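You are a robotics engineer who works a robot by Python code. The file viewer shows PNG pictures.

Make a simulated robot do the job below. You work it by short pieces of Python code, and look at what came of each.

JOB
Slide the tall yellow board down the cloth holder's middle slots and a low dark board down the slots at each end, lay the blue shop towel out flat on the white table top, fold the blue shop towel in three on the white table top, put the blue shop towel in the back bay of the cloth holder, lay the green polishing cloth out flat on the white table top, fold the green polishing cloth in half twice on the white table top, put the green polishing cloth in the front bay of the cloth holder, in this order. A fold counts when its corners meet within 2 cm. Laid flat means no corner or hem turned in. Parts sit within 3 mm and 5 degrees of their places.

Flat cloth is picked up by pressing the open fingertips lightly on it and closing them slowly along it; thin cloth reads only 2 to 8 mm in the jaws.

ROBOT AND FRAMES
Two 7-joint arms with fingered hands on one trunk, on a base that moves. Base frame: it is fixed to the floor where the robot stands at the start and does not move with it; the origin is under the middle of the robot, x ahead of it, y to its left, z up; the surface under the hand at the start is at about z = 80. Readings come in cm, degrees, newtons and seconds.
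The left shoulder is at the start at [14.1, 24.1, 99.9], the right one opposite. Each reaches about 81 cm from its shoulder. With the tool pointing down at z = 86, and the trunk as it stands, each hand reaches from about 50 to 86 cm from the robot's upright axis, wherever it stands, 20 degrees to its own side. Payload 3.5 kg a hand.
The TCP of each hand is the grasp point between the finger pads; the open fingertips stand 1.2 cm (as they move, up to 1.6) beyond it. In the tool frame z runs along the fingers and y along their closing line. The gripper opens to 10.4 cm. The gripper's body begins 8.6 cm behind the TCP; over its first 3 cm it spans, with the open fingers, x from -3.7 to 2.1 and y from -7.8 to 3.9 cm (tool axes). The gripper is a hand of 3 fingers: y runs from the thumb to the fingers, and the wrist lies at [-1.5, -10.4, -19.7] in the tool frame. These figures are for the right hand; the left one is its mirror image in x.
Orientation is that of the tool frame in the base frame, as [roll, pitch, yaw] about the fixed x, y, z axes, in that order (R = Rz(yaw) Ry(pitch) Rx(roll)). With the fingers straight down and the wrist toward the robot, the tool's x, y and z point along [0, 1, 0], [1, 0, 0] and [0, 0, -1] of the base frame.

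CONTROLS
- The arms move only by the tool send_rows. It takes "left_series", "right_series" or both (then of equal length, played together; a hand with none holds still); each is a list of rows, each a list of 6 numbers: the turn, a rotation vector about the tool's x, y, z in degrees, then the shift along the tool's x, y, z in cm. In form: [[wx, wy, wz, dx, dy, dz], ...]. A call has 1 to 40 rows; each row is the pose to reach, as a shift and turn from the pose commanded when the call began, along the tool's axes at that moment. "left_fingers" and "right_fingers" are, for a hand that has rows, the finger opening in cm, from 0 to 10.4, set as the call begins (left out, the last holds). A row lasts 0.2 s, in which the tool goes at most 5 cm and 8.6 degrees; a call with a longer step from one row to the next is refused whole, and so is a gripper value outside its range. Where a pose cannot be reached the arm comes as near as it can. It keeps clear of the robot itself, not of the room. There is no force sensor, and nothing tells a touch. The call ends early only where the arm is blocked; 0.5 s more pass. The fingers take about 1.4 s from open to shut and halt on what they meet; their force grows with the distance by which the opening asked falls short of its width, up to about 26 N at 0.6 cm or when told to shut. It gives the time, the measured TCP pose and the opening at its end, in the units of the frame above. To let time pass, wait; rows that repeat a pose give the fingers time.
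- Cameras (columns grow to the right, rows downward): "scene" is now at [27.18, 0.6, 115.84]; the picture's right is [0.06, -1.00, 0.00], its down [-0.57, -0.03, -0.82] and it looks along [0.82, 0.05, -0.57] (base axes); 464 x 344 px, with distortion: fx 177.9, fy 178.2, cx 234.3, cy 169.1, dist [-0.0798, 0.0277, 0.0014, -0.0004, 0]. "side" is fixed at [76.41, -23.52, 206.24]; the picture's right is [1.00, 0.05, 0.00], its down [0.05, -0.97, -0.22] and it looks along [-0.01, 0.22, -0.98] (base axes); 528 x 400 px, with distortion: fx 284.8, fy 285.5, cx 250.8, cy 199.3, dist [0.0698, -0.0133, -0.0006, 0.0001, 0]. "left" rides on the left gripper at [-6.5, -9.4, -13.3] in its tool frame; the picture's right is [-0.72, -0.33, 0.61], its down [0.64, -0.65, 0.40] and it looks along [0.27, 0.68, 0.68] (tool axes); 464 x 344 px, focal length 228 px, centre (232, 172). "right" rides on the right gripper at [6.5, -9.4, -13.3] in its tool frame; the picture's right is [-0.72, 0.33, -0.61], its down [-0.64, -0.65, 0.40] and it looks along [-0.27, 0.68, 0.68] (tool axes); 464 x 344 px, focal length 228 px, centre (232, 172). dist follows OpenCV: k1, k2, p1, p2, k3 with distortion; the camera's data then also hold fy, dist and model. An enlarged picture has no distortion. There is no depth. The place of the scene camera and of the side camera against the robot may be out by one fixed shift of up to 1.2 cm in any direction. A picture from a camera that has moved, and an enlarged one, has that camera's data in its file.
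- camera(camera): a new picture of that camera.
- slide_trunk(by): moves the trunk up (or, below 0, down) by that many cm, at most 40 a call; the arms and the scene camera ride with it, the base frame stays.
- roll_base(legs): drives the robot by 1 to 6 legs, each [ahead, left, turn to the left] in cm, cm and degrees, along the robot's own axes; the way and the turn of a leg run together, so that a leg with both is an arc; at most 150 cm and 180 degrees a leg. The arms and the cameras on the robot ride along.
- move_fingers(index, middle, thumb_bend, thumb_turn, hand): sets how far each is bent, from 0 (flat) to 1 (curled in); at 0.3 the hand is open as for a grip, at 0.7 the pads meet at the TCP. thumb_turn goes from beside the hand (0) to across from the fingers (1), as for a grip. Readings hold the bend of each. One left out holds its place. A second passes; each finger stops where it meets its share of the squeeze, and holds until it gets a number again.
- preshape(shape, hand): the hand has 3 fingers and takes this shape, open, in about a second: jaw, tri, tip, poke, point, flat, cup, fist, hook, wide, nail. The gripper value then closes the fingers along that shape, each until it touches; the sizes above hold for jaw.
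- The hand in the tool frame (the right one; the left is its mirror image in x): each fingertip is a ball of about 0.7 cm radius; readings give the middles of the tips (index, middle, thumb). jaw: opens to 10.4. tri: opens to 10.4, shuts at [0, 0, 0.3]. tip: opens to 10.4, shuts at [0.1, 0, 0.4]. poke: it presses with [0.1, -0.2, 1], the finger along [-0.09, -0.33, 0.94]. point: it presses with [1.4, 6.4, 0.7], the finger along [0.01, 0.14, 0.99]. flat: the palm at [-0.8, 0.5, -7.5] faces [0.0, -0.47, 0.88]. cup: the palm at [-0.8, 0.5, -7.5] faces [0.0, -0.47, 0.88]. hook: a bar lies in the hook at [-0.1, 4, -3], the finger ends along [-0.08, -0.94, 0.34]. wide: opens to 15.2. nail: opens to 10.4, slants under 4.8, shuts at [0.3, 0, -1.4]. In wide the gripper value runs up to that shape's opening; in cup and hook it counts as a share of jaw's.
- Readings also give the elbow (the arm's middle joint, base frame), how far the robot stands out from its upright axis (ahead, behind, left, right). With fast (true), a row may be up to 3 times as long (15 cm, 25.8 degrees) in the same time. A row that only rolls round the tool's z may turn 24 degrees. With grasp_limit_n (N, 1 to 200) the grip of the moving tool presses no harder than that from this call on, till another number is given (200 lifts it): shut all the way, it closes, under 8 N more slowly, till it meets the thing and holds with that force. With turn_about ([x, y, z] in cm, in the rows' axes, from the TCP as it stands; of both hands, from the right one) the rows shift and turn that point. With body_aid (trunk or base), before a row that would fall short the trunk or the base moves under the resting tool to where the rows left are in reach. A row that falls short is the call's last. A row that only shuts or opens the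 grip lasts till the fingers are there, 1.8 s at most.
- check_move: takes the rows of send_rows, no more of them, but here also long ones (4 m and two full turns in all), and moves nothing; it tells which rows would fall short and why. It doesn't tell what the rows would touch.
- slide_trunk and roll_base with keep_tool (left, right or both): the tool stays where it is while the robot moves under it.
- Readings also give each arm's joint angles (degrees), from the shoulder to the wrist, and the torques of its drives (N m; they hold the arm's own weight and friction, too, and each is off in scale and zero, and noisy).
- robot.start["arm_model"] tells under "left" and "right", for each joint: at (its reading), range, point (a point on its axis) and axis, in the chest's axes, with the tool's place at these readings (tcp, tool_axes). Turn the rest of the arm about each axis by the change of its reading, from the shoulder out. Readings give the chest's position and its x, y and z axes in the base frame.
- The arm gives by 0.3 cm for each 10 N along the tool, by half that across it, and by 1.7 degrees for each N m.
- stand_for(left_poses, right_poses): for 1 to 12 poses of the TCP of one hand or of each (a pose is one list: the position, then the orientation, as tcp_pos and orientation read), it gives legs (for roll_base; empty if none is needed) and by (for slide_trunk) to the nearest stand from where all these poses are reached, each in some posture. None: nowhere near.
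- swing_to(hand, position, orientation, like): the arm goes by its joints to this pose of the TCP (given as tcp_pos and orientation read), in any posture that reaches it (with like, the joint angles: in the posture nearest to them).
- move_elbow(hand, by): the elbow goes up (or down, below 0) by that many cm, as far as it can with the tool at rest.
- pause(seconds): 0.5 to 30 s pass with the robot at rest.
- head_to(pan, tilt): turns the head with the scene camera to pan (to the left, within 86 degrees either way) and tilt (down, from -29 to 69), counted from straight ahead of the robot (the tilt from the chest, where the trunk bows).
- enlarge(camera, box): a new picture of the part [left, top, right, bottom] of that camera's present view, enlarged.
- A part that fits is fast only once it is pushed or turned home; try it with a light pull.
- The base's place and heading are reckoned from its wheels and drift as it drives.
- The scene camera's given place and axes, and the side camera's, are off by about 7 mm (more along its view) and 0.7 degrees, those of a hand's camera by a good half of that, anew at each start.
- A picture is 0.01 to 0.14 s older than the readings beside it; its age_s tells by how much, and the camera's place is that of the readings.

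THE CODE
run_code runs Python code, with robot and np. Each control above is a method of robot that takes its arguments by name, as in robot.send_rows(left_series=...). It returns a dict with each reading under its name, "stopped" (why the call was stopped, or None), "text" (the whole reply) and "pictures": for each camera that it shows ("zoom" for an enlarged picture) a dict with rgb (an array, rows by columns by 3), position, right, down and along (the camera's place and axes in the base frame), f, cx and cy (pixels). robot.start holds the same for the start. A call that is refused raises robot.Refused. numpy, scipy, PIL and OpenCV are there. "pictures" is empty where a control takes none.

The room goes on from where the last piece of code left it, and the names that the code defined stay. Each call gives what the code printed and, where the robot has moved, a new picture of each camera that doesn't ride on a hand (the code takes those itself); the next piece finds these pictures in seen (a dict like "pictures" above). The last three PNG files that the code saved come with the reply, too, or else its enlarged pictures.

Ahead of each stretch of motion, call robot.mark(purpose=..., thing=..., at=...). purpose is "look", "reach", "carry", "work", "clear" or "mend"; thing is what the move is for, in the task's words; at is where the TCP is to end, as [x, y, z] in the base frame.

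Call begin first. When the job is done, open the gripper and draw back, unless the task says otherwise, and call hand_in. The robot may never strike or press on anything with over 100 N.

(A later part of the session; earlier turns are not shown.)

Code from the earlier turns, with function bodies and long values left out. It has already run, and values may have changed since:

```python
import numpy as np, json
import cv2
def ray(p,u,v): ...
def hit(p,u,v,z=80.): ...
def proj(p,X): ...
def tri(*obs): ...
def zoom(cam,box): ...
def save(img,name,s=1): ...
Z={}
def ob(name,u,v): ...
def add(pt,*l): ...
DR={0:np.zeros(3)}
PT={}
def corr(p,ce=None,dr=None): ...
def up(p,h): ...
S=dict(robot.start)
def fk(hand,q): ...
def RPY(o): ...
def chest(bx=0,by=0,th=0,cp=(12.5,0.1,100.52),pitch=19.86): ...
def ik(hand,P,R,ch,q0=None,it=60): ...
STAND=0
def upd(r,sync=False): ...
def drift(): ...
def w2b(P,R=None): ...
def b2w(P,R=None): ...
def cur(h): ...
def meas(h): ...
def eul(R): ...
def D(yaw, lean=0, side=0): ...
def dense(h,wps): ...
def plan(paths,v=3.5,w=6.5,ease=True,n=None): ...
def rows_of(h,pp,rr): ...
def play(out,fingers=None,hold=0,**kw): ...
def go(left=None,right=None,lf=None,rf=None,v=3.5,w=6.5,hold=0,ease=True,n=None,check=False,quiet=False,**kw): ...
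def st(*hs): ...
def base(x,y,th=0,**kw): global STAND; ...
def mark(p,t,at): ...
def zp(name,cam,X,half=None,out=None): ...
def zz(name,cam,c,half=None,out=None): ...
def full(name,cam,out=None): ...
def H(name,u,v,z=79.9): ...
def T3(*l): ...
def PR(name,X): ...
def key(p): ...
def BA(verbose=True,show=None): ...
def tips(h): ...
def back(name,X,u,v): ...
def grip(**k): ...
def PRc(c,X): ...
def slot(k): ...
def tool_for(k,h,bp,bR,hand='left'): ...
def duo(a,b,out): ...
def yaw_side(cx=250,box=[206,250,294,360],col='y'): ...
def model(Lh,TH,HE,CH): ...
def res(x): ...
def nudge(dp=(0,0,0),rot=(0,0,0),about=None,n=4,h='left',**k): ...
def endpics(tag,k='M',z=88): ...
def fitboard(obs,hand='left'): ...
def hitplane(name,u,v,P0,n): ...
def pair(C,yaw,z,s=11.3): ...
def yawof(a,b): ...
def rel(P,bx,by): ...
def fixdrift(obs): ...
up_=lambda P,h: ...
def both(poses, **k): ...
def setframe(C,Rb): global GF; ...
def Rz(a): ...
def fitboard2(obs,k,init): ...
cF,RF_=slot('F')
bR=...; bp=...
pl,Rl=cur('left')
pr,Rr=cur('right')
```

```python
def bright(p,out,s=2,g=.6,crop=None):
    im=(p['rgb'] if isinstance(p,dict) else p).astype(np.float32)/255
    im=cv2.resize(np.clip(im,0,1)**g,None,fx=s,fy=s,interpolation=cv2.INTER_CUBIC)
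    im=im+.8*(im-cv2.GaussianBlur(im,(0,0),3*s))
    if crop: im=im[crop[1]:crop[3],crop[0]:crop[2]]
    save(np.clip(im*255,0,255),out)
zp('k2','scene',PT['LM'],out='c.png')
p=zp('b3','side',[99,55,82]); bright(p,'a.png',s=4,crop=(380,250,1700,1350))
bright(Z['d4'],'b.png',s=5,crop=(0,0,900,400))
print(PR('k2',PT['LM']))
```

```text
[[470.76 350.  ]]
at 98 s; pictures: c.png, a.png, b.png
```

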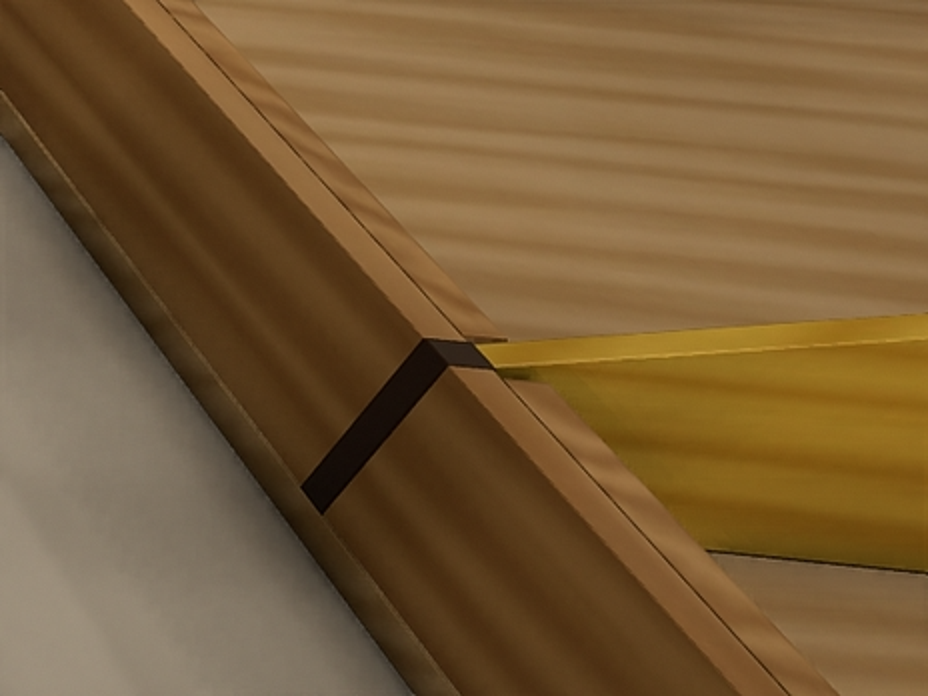

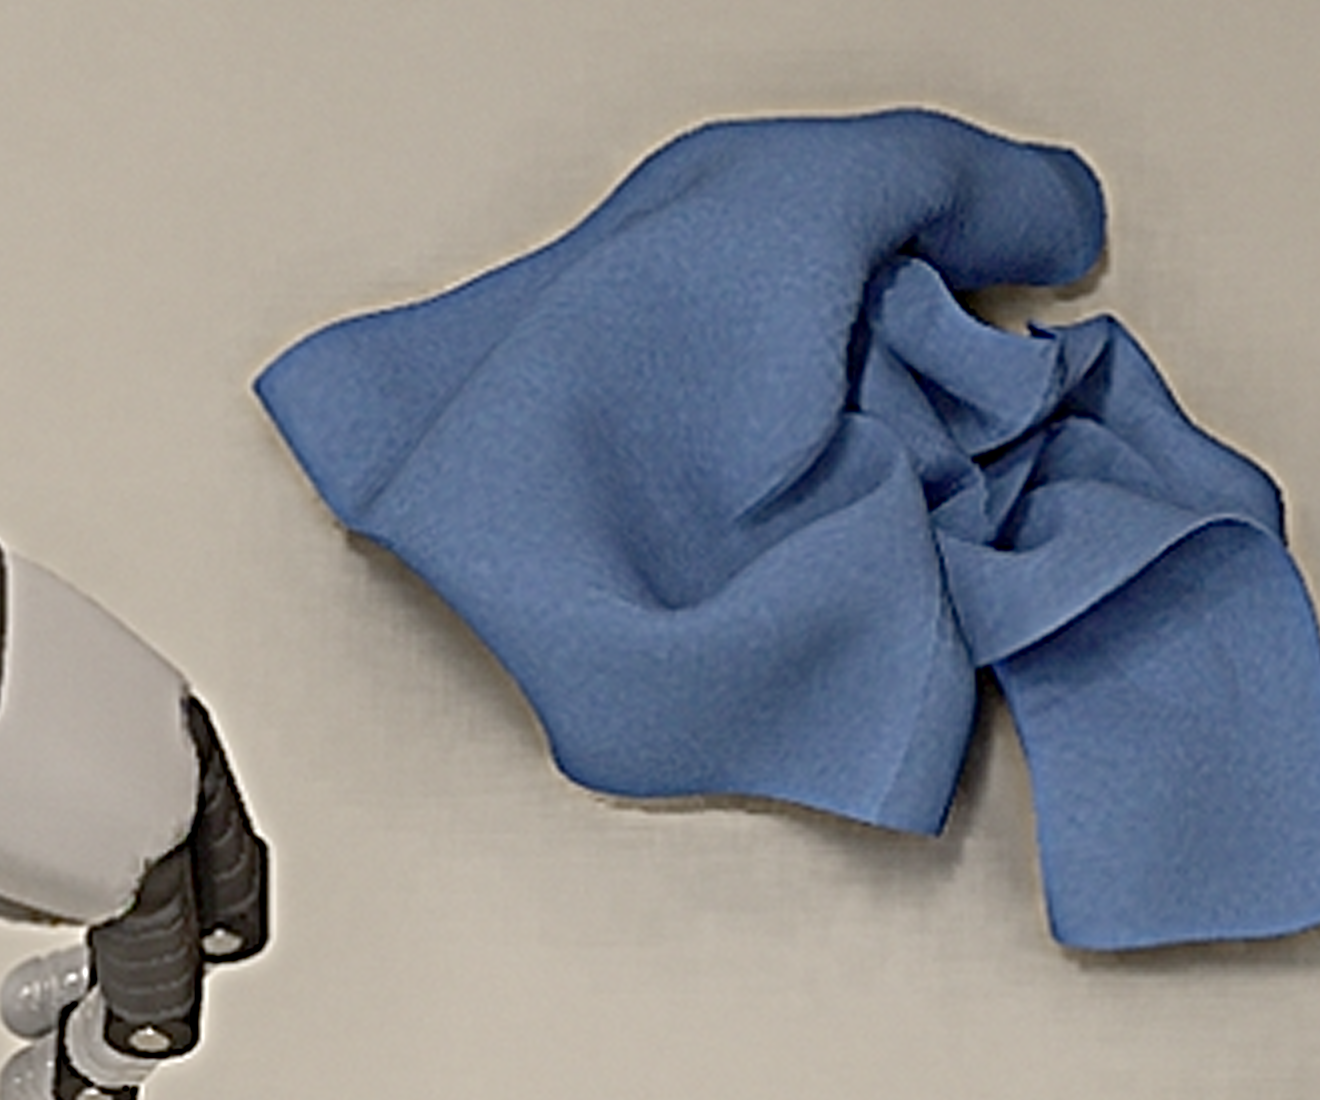

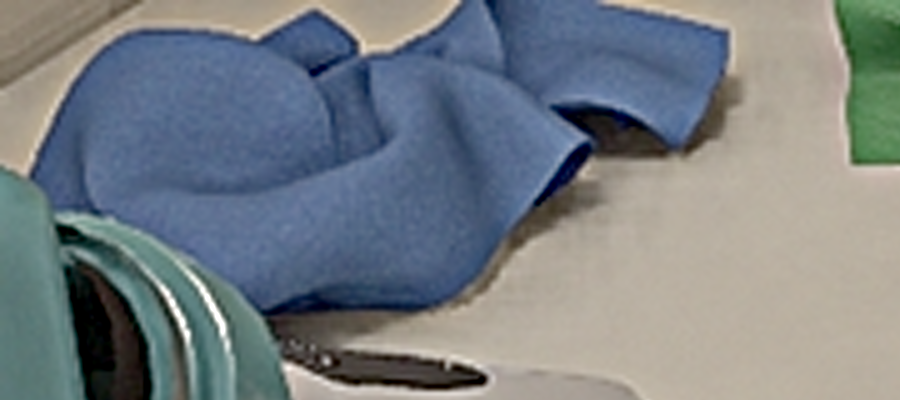

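```python
fixdrift([('K1','k1',137,431),('K2','k1',197,435),('LM','k2',459,354)])
A,e=T3(('cl1',233,305),('b1',130,566)); print(A,e)
for u,v in[(233,305),(270,275),(275,372),(330,260),(385,500),(575,530),(780,570),(635,585)]: print(H('cl1',u,v,80.3))
print(T3(('cl1',270,275),('b1',118,510)),T3(('cl1',575,530),('b1',688,287)),T3(('cl1',780,570),('b1',826,172)))
```

```text
drift [ 0.65 -1.6  -0.78] [ 0.6 -0.  -0.2  0.3 -0.2  0.1  0.3 -0.2 -0.4]
[90.48 59.12 80.36] [0.0409410015057307, 0.04094100150573893]
[90.47 59.21 80.3 ]
[91.94 60.65 80.3 ]
[92.23 56.26 80.3 ]
[94.37 61.46 80.3 ]
[96.74 50.77 80.3 ]
[104.34  49.83  80.3 ]
[112.51  48.49  80.3 ]
[106.73  47.54  80.3 ]
(array([91.83, 59.98, 81.28]), [0.0030188409723945738, 0.0030188409724011475]) (array([103.98,  48.86,  81.96]), [0.00011535927921316256, 0.00011535927923075727]) (array([111.98,  47.41,  82.19]), [0.014538084936751034, 0.014538084936721549])
at 98 s; pictures: none, as the robot has not moved
```

```python
G=np.array([92.5,58.7,81.05]); yaw=92
mark('reach','blue shop towel',G)
wp=[([89.5,54,90],D(yaw)),(up_(G,3.5),D(yaw)),(G,D(yaw))]
r=go(left=wp,check=True)
go(left=wp,lf=3.2,v=3)
print(tips('left'))
full('l11','left',out='a.png')
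grip(left=0,lim=7)
st('left')
zp('b4','scene',G,out='b.png');zp('l12','left',G,half=60,out='c.png')
```

```text
check 12 every row is in reach
left fingertips at the last pose, as now bent (base frame): [[93.2, 60.1, 80.7], [93.1, 61.8, 80.7], [88.9, 60.4, 80.8]]
left t 101.6 [92.65 58.59 81.49] [179.7    0.2   92.12] err [ 0.15 -0.11  0.44] [-0.19 -0.31  0.12] w 3.15 q [ 98  58 -67  69  72 -62  12] elb [53. 63. 97.]
[[94.83 58.08 81.03]
 [94.94 59.74 81.06]
 [90.18 58.46 81.27]]
grip {'left': (0.14, [[-0.6, 0.99, 0.53], [1.09, 0.72, 0.4], [-0.05, -0.95, 0.32]])}
left t 102.8 [92.79 58.58 81.51] [179.6    0.2   92.12] err [ 0.29 -0.12  0.46] [-0.19 -0.41  0.12] w 0.14 q [ 98  58 -67  68  72 -62  12] elb [53. 63. 97.]
at 103 s; pictures: scene, side, a.png, b.png, c.png
```

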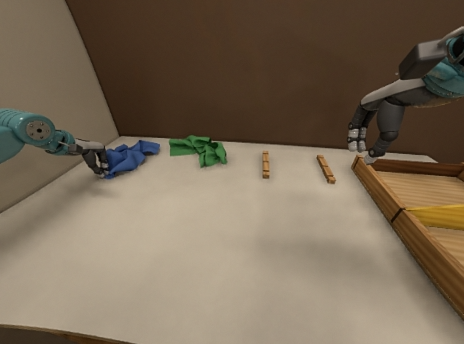

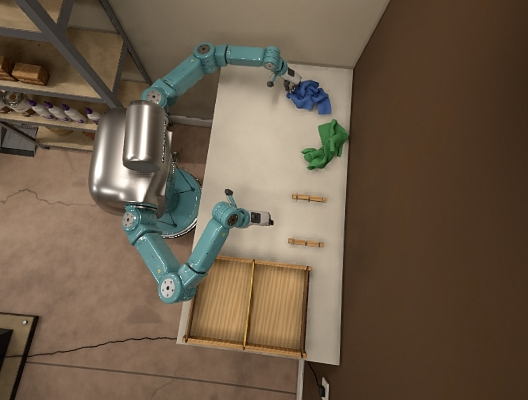

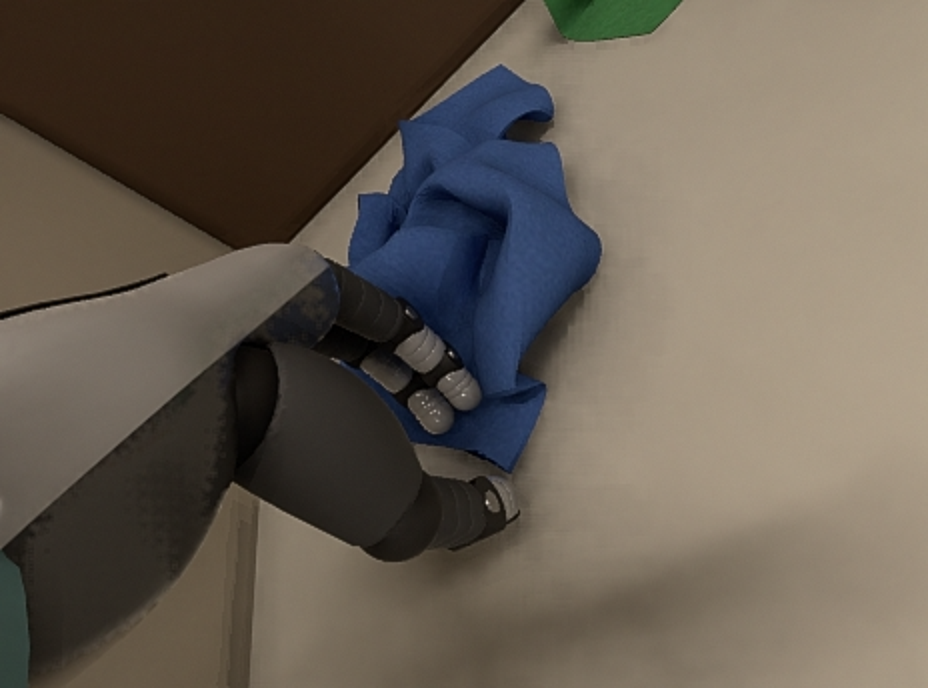

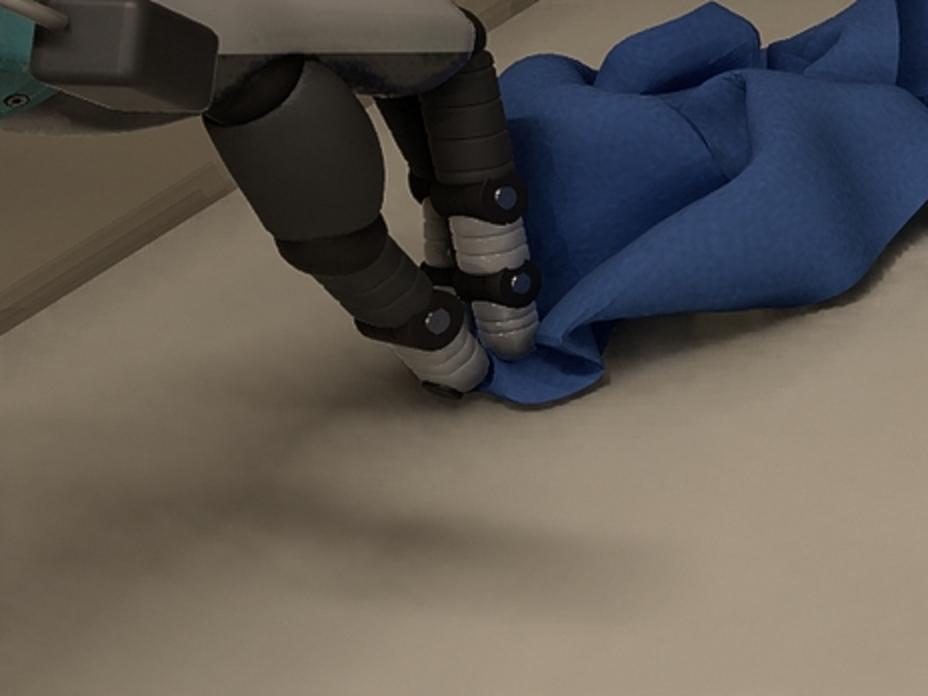

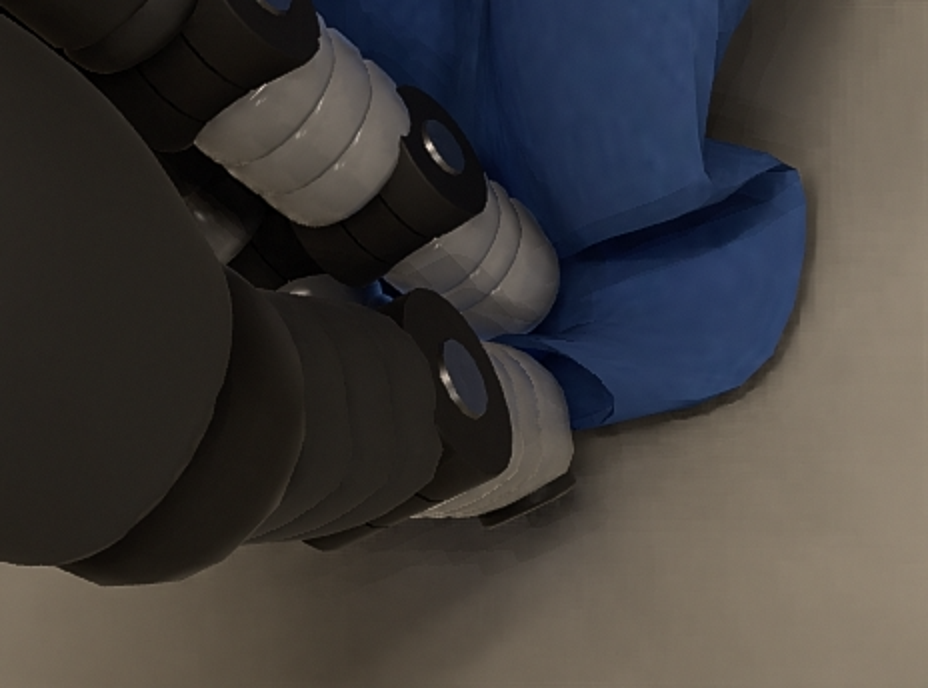

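```python
mark('work','blue shop towel',[84,44,119])
wp=[([92.3,58.5,86],D(92)),([90,55,102],D(92,15)),([84,44,119],D(88,45))]
r=go(left=wp,check=True)
go(left=wp,v=3,grasp_limit_n=18)
zp('b5','scene',[84,44,100],half=110,out='a.png');zp('b6','side',[84,44,100],half=70,out='b.png');full('r10','right',out='c.png')
```

```text
check 15 every row is in reach
left fingertips at the last pose, as now bent (base frame): [[83.5, 45.2, 119.1], [83.2, 46.9, 118.9], [82.5, 45.9, 118.1]]
left t 107.4 [ 84.    43.61 119.  ] [135.     0.1   87.92] err [ 0.   -0.39  0.  ] [-0.1   0.   -0.08] w 0.0 q [122  60 -51 110  55 -76  42] elb [ 51.  64. 106.]
at 111 s; pictures: scene, side, a.png, b.png, c.png
```

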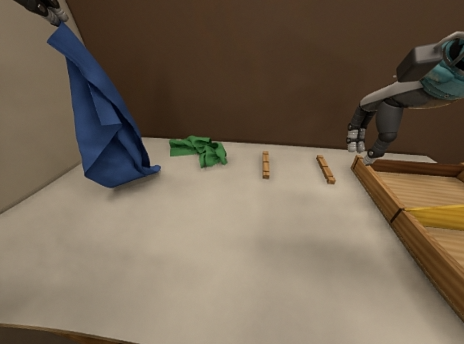

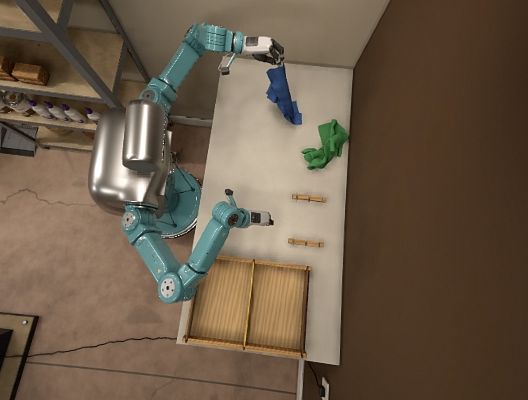

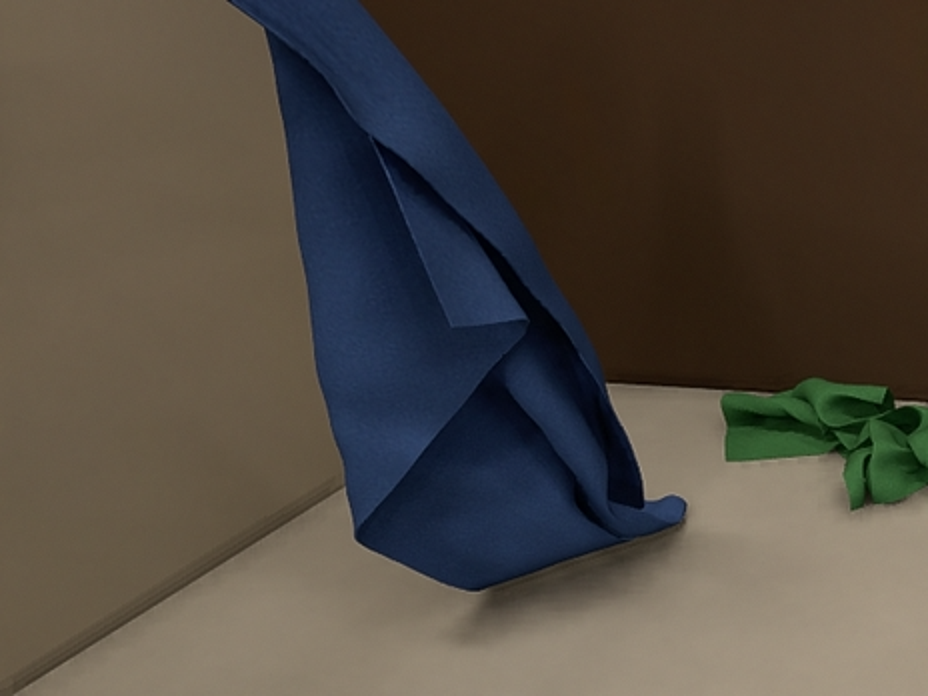

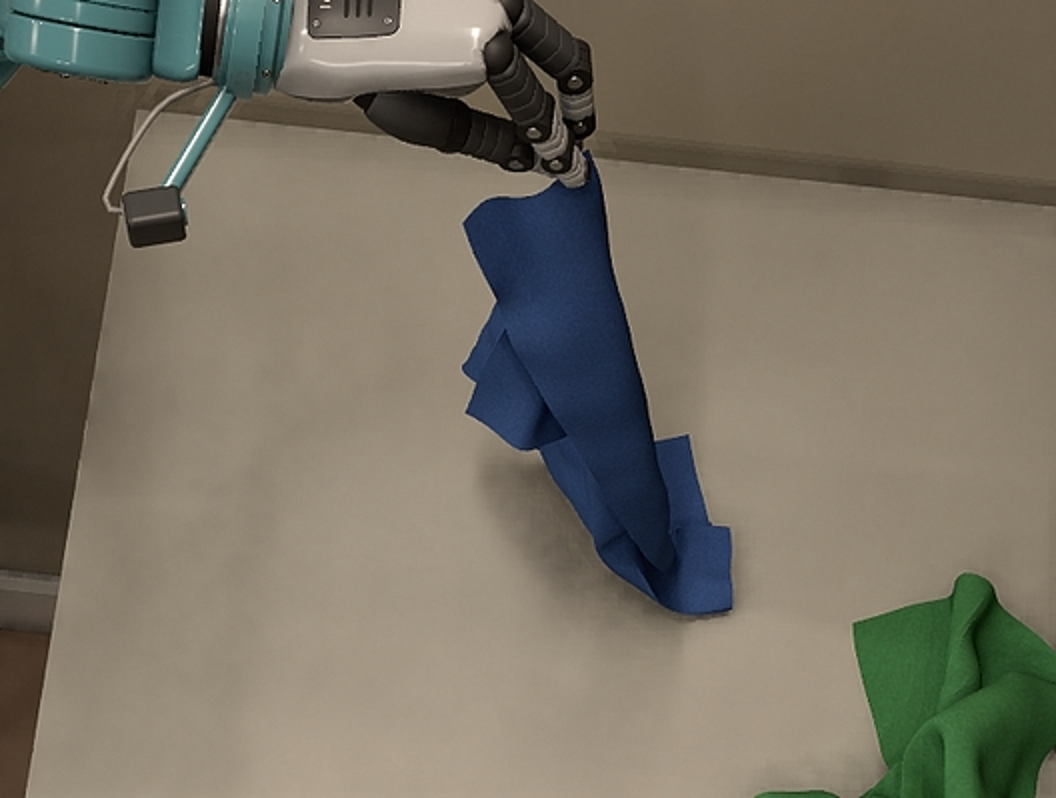

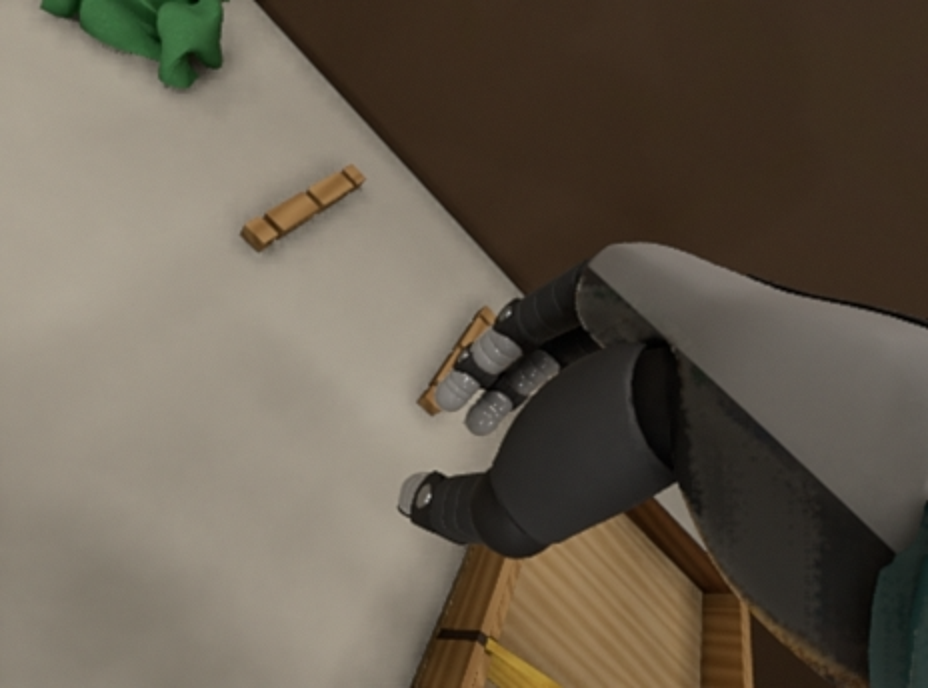

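```python
p=zp('b7','scene',[81,42,98],half=50); bright(p,'a.png')
p=zp('b8','side',[82,43,97]); bright(p,'b.png')
p=full('l13','left'); bright(p,'c.png')
print(T3(('b5',450,326),('b6',467,412)))
print(T3(('b5',528,321),('b6',535,450)),T3(('b5',370,137),('b6',506,330)),T3(('b5',356,538),('b6',463,368)))
print(H('b6',688,435,80.3),H('b6',731,528,81),H('b6',732,608,81))
```

```text
(array([ 80.84,  40.79, 102.79]), [0.2500550836865726, 0.25005508368659307])
(array([ 84.51,  39.55, 101.69]), [0.11959232975299093, 0.11959232975300277]) (array([ 82.12,  41.2 , 110.22]), [0.2065816743911914, 0.20658167439120012]) (array([80.89, 51.98, 89.94]), [0.09144577840373681, 0.09144577840375023])
[95.8  54.32 80.3 ] [98.5  47.48 81.  ] [98.61 41.95 81.  ]
at 111 s; pictures: a.png, b.png, c.png
```

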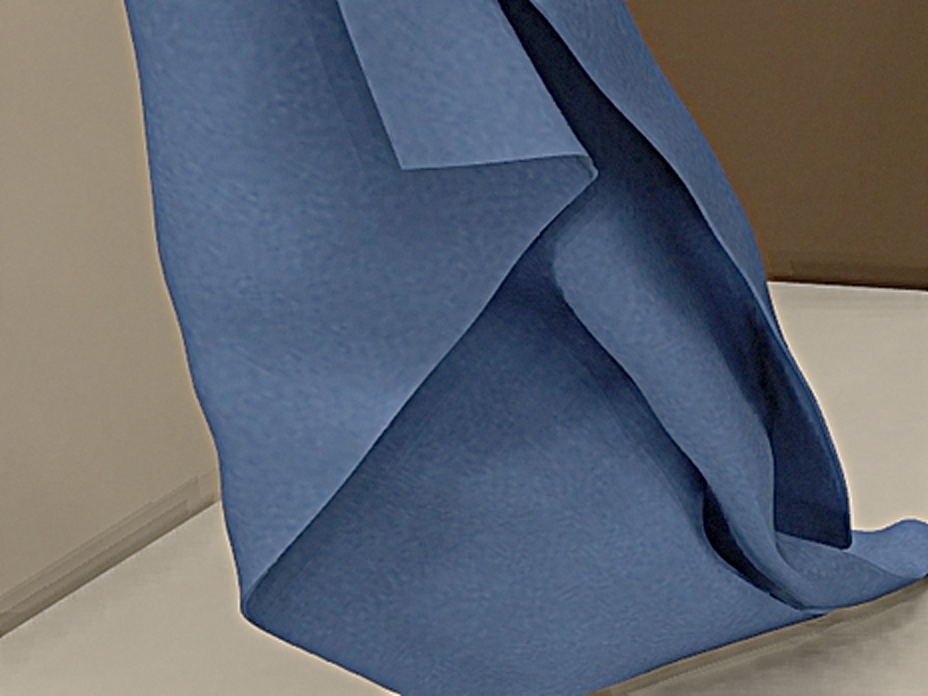

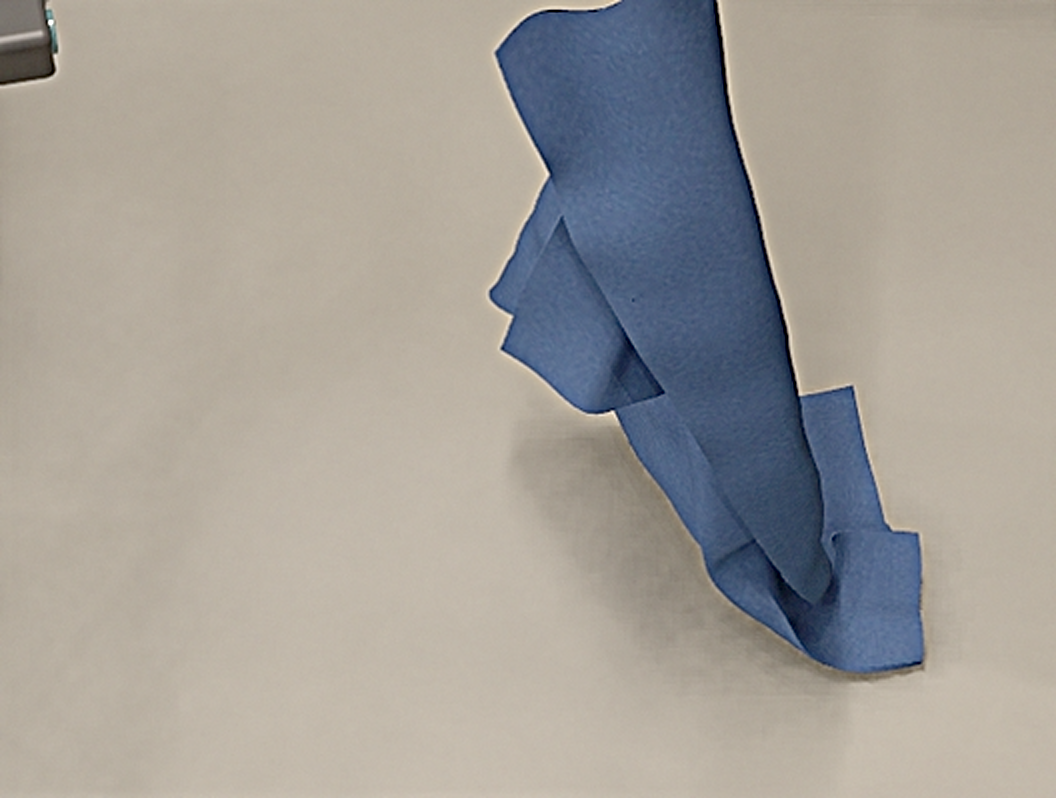

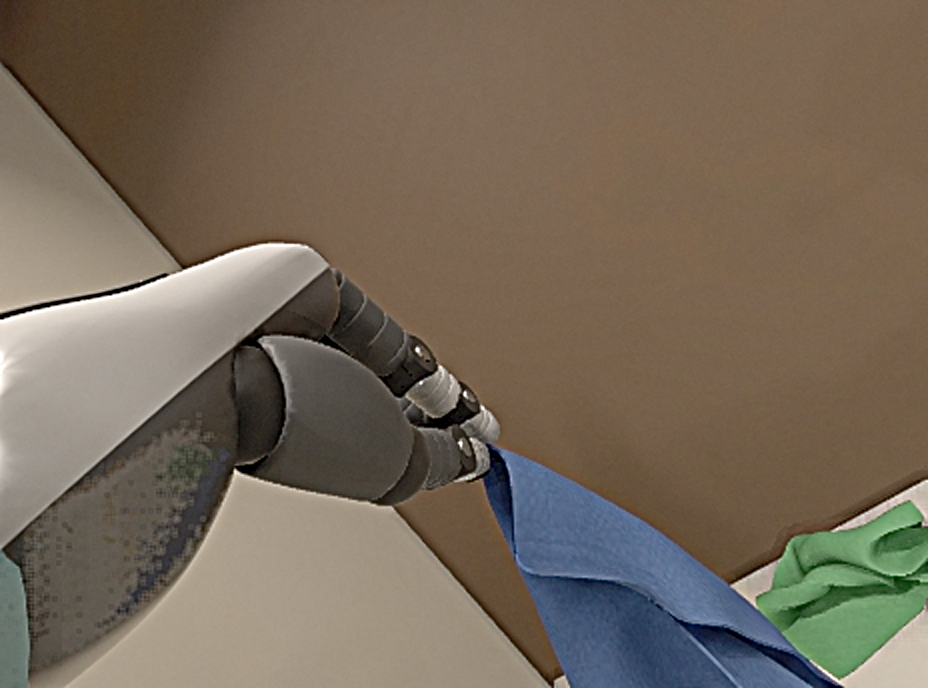

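```python
p=zp('b9','scene',[82,43,114],half=42); bright(p,'a.png')
p=zp('b10','side',[82,43,115]); bright(p,'b.png')
p=zp('l14','left',[82,43,114],half=90); bright(p,'c.png')
```

```text
at 111 s; pictures: a.png, b.png, c.png
```

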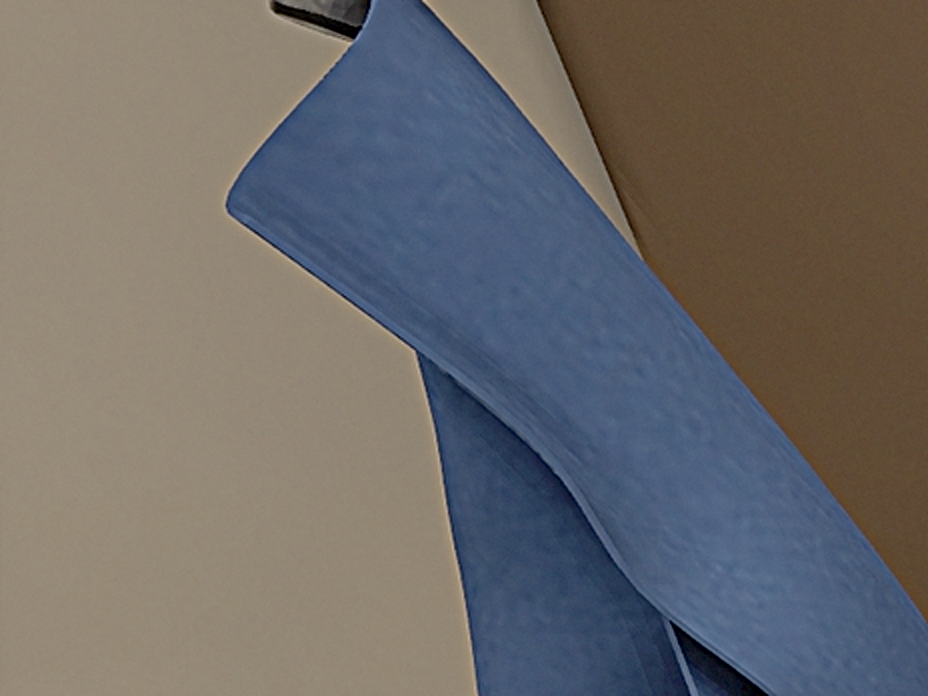

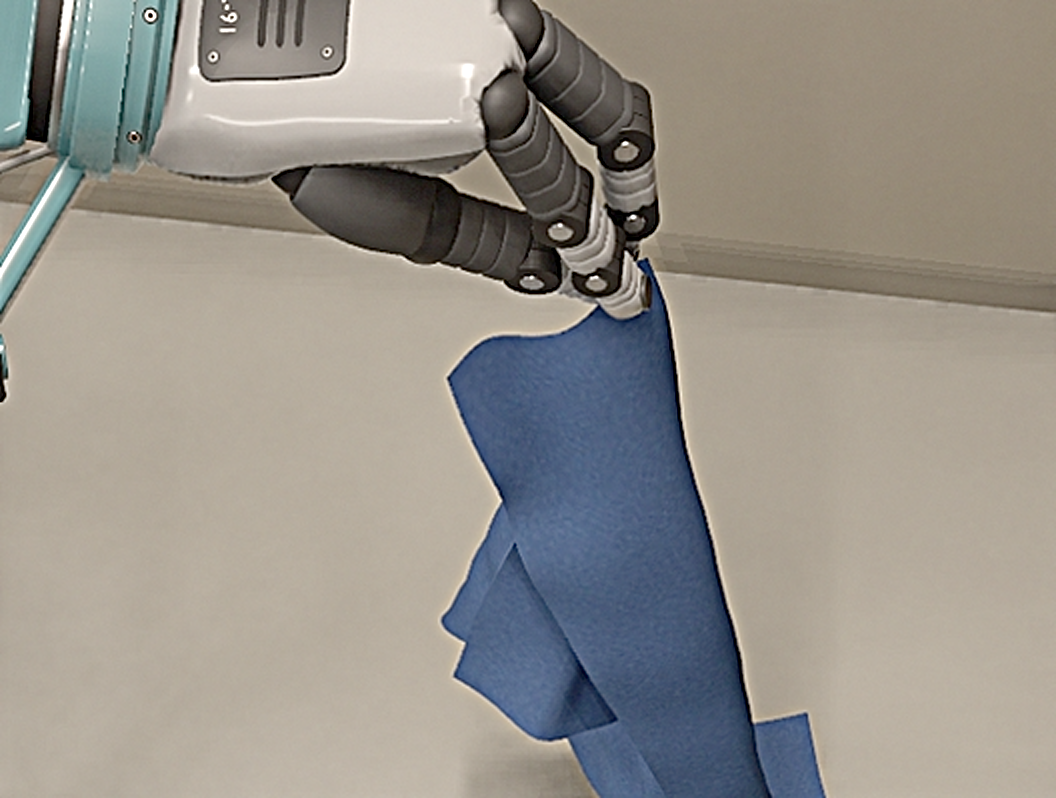

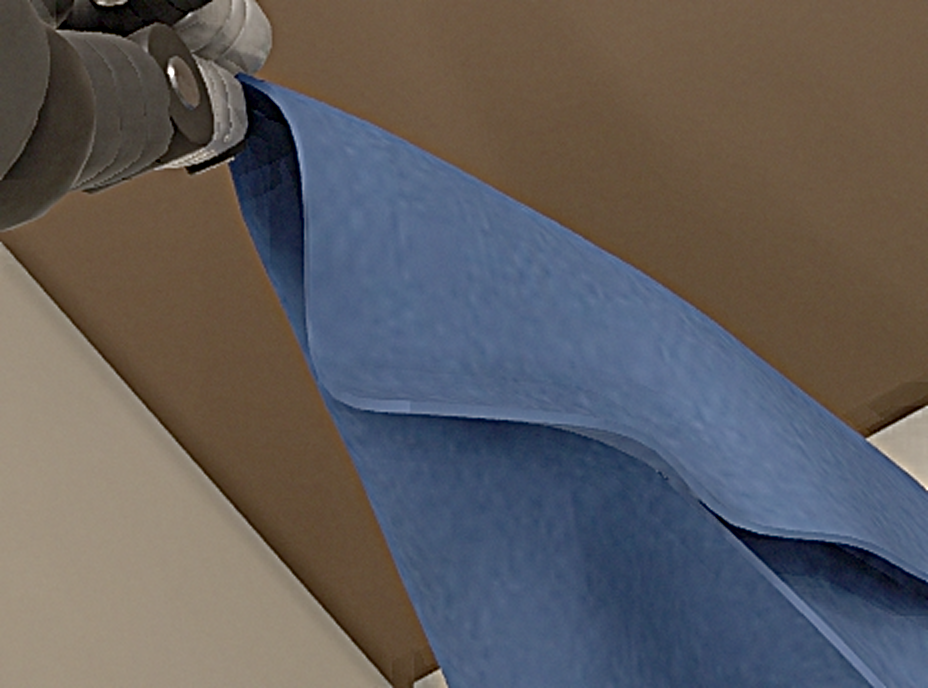

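```python
print(T3(('b9',227,207),('b10',448,378),('l14',335,400)))
mark('work','blue shop towel',[84,21,121])
wp=[([84,21,121],D(80,45))]
r=go(left=wp,check=True)
go(left=wp,v=2.5)
p=zp('b11','scene',[82,22,103],half=100); bright(p,'a.png')
p=zp('b12','side',[82,22,103],half=55); bright(p,'b.png')
p=full('r11','right'); bright(p,'c.png')
```

```text
(array([ 79.72,  43.34, 115.46]), [0.12986238052704413, 0.3349616557428152, 0.3694430930940469])
check 8 every row is in reach
left fingertips at the last pose, as now bent (base frame): [[83.6, 22.2, 121.0], [83.5, 23.8, 120.9], [83.1, 23.2, 120.6]]
left t 113.9 [ 84.11  20.74 121.05] [135.     0.1   79.92] err [ 0.11 -0.26  0.05] [-0.1   0.02 -0.08] w 0.0 q [134  28 -61 103  46 -86  58] elb [ 60.  51. 112.]
at 115 s; pictures: scene, side, a.png, b.png, c.png
```

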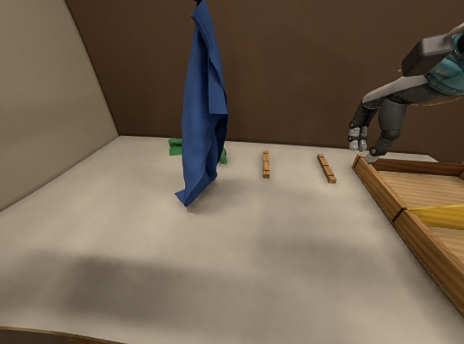

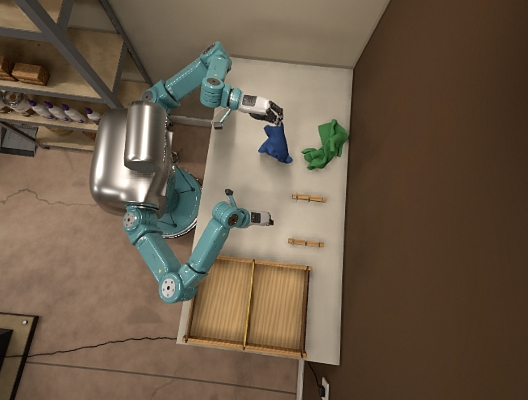

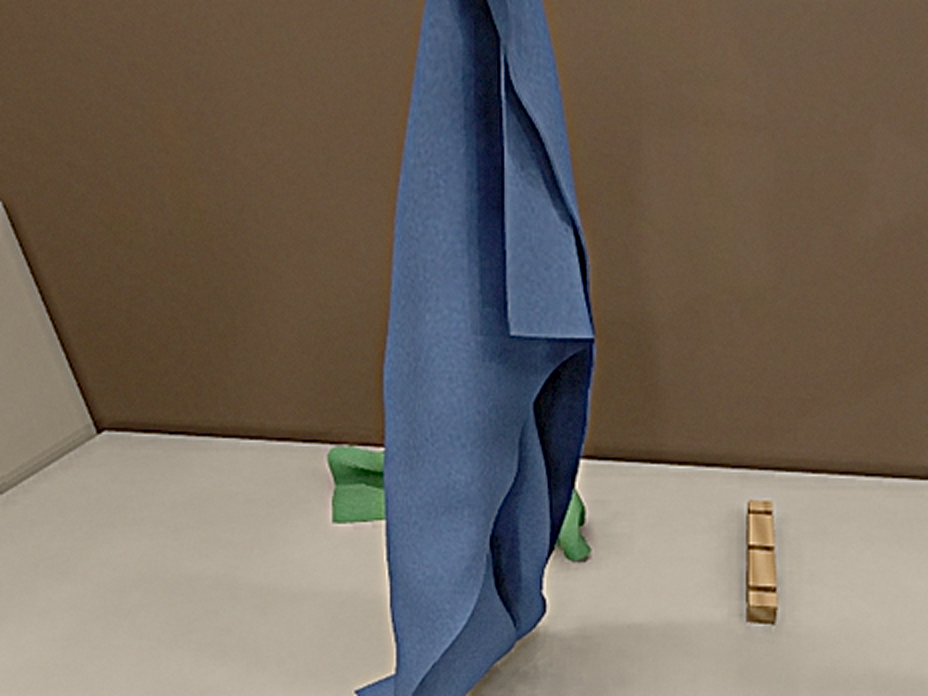

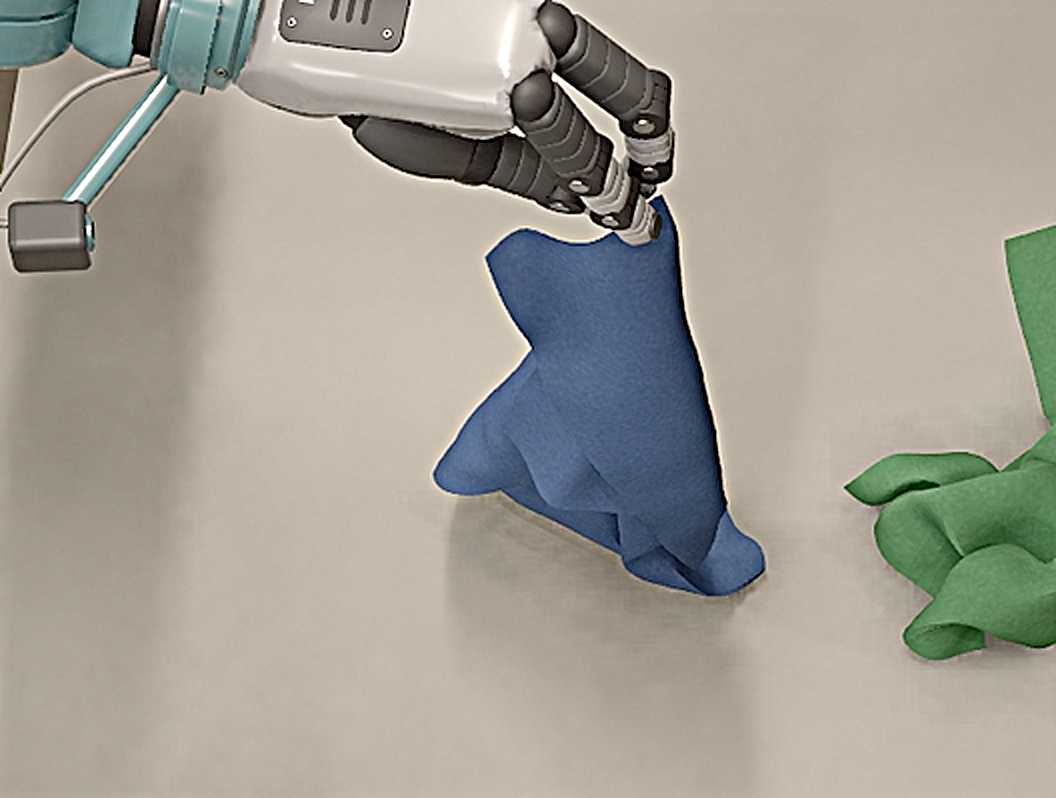

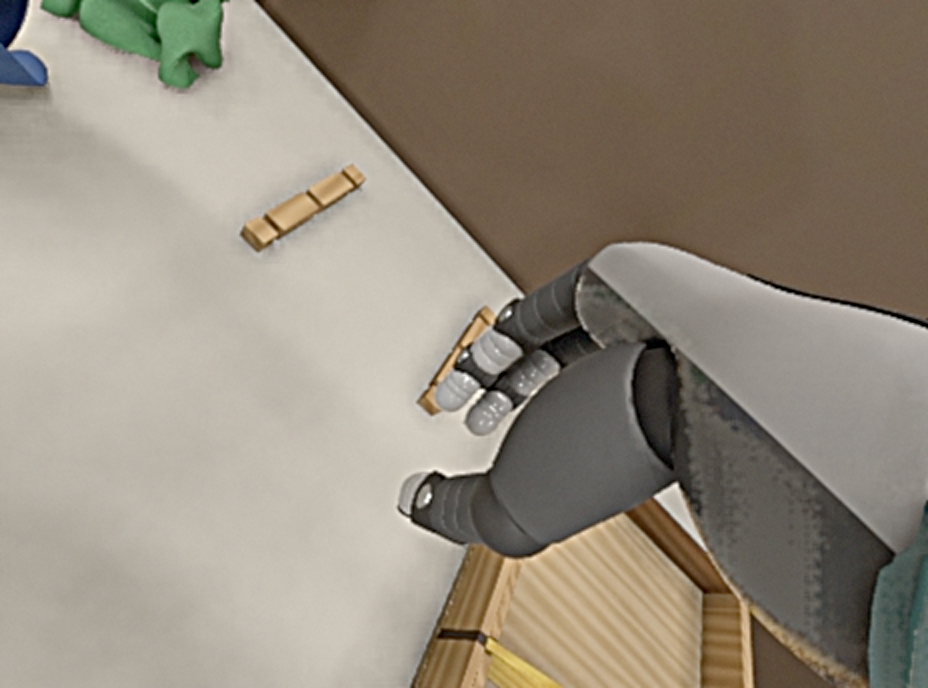

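```python
p=zp('b13','side',[82,20,103]); bright(p,'a.png',s=4,crop=(600,400,1700,1400),g=.5)
p=zp('b14','scene',[81,20,105]); bright(p,'b.png')
o,d=ray(corr(Z['b11']),511/2,335/2)
for x in (78,79,80,81,82,83): X=o+d*(x-o[0])/d[0]; print(X,PR('b13',X)*2-[600,400])
```

```text
[ 78.    19.48 105.39] [[210.44 349.88]]
[ 79.    19.69 105.07] [[274.06 349.04]]
[ 80.    19.89 104.75] [[337.26 348.2 ]]
[ 81.    20.09 104.43] [[400.06 347.37]]
[ 82.    20.29 104.11] [[462.45 346.55]]
[ 83.    20.49 103.79] [[524.44 345.73]]
at 115 s; pictures: a.png, b.png
```

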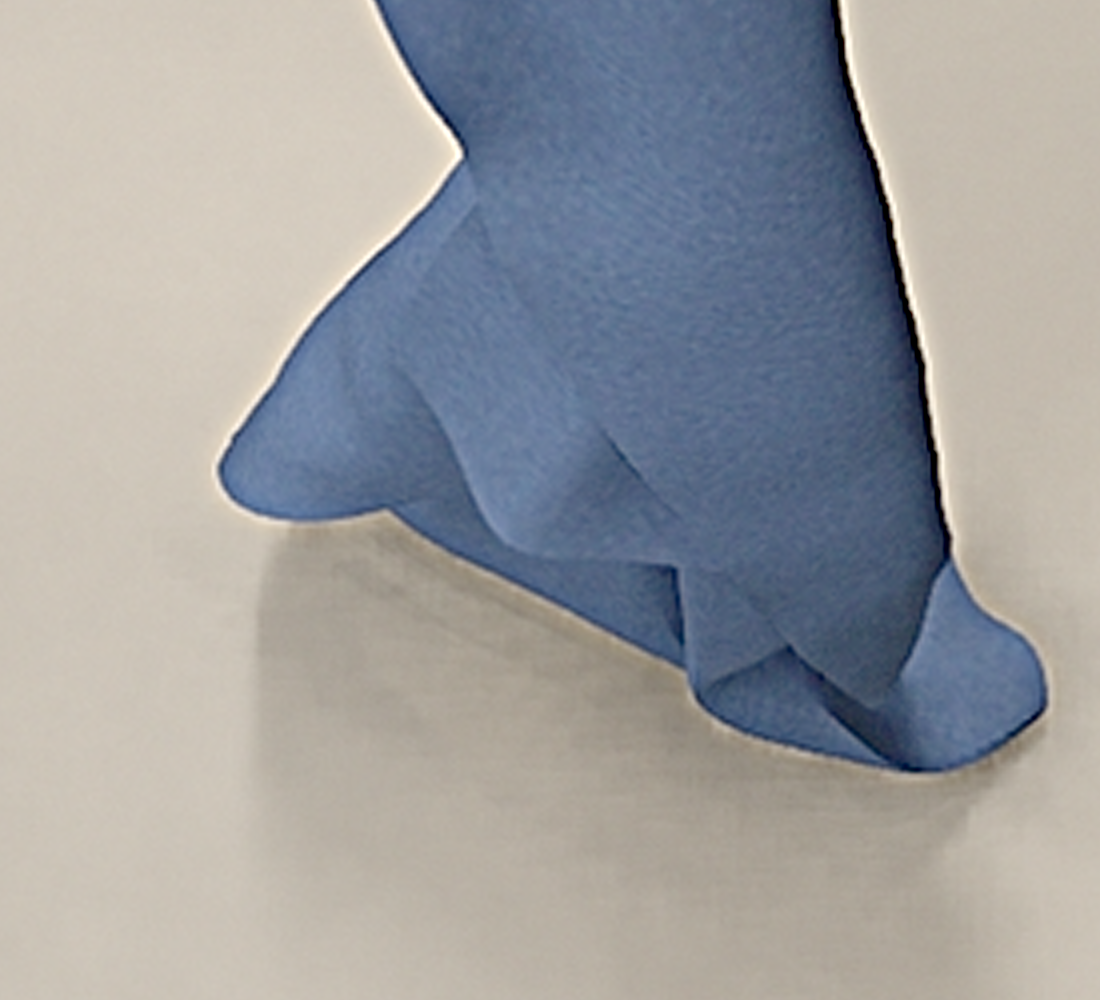

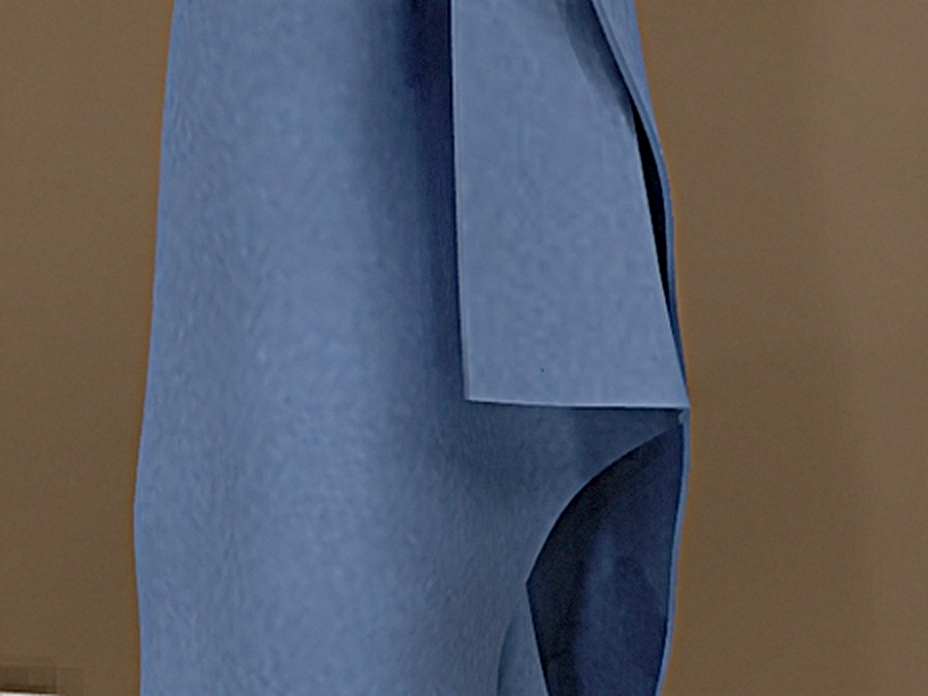

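```python
def TR(z,y):
    z=np.array(z,float);z/=np.linalg.norm(z);y=np.array(y,float);y-=z*(y@z);y/=np.linalg.norm(y);return np.stack([np.cross(y,z),y,z],1)
Bc=np.array([80.8,20.05,104.5])
bw=b2w([*S['robot x, y, heading'][:2],0]); print(bw,DR[STAND]); ch=chest(bw[0],bw[1],0)
for pit in(0,15,30):
  for az in (0,-15,-30):
    R=Rz(az)@TR([np.cos(np.radians(pit)),0,-np.sin(np.radians(pit))],[0,1,0])
    q,e,el=ik('right',Bc+[1,-1,1],R,ch,q0=S['right_joint angles'],it=150); print(pit,az,round(e,1),q.round(),el, Bc+R@[-1.5,-10.4,-19.7])
print(Z['l14']['position'], robot.camera(camera='left')['pictures']['left']['position'])
R=Rz(-10)@TR([np.cos(np.radians(15)),0,-np.sin(np.radians(15))],[0,1,0])
r=go(right=[(Bc+[-6,0,2.5],R)],left=[([84,21,121],D(100,45))],check=True)
```

```text
[21.74 13.42  0.  ] [ 0.65 -1.6  -0.78]
0 0 0.0 [ 145.   19. -109.  122.   12.  -58.   25.] [ 60.78 -17.94 115.82] [ 61.1    9.65 106.  ]
0 -15 0.0 [ 150.    7. -110.  118.   25.  -75.   29.] [ 59.78 -11.35 118.75] [ 59.08  15.1  106.  ]
0 -30 0.0 [ 153.   -5. -111.  107.   38.  -87.   30.] [ 58.58  -5.18 119.47] [ 58.54  20.89 106.  ]
15 0 0.0 [143.  22. -98. 117.  37. -52.  12.] [ 60.81 -19.12 115.16] [ 62.16   9.65 111.05]
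15 -15 0.0 [ 147.   11. -100.  113.   41.  -68.   21.] [ 60.41 -13.62 117.69] [ 60.1   14.83 111.05]
15 -30 0.0 [ 150.    0. -102.  104.   48.  -82.   26.] [ 59.49  -7.78 118.93] [ 59.46  20.36 111.05]
30 0 0.0 [140.  22. -91. 108.  63. -51.  -4.] [ 61.24 -18.98 114.52] [ 64.49   9.65 115.65]
30 -15 0.0 [144.  13. -92. 105.  58. -65.  11.] [ 61.04 -14.71 116.56] [ 62.35  14.23 115.65]
30 -30 0.0 [147.   4. -95.  98.  60. -78.  21.] [ 60.33  -9.71 118.05] [ 61.47  19.2  115.65]
[ 66.81  39.67 121.47] [ 66.45  18.81 123.81]
check 20 every row is in reach
left fingertips at the last pose, as now bent (base frame): [[83.7, 22.4, 121.1], [83.1, 24.0, 120.9], [83.0, 23.2, 120.7]]
right fingertips at the last pose, as now bent (base frame): [[74.4, 23.8, 106.4], [74.9, 23.9, 108.0], [73.8, 19.7, 107.0]]
at 115 s; pictures: scene, side
```

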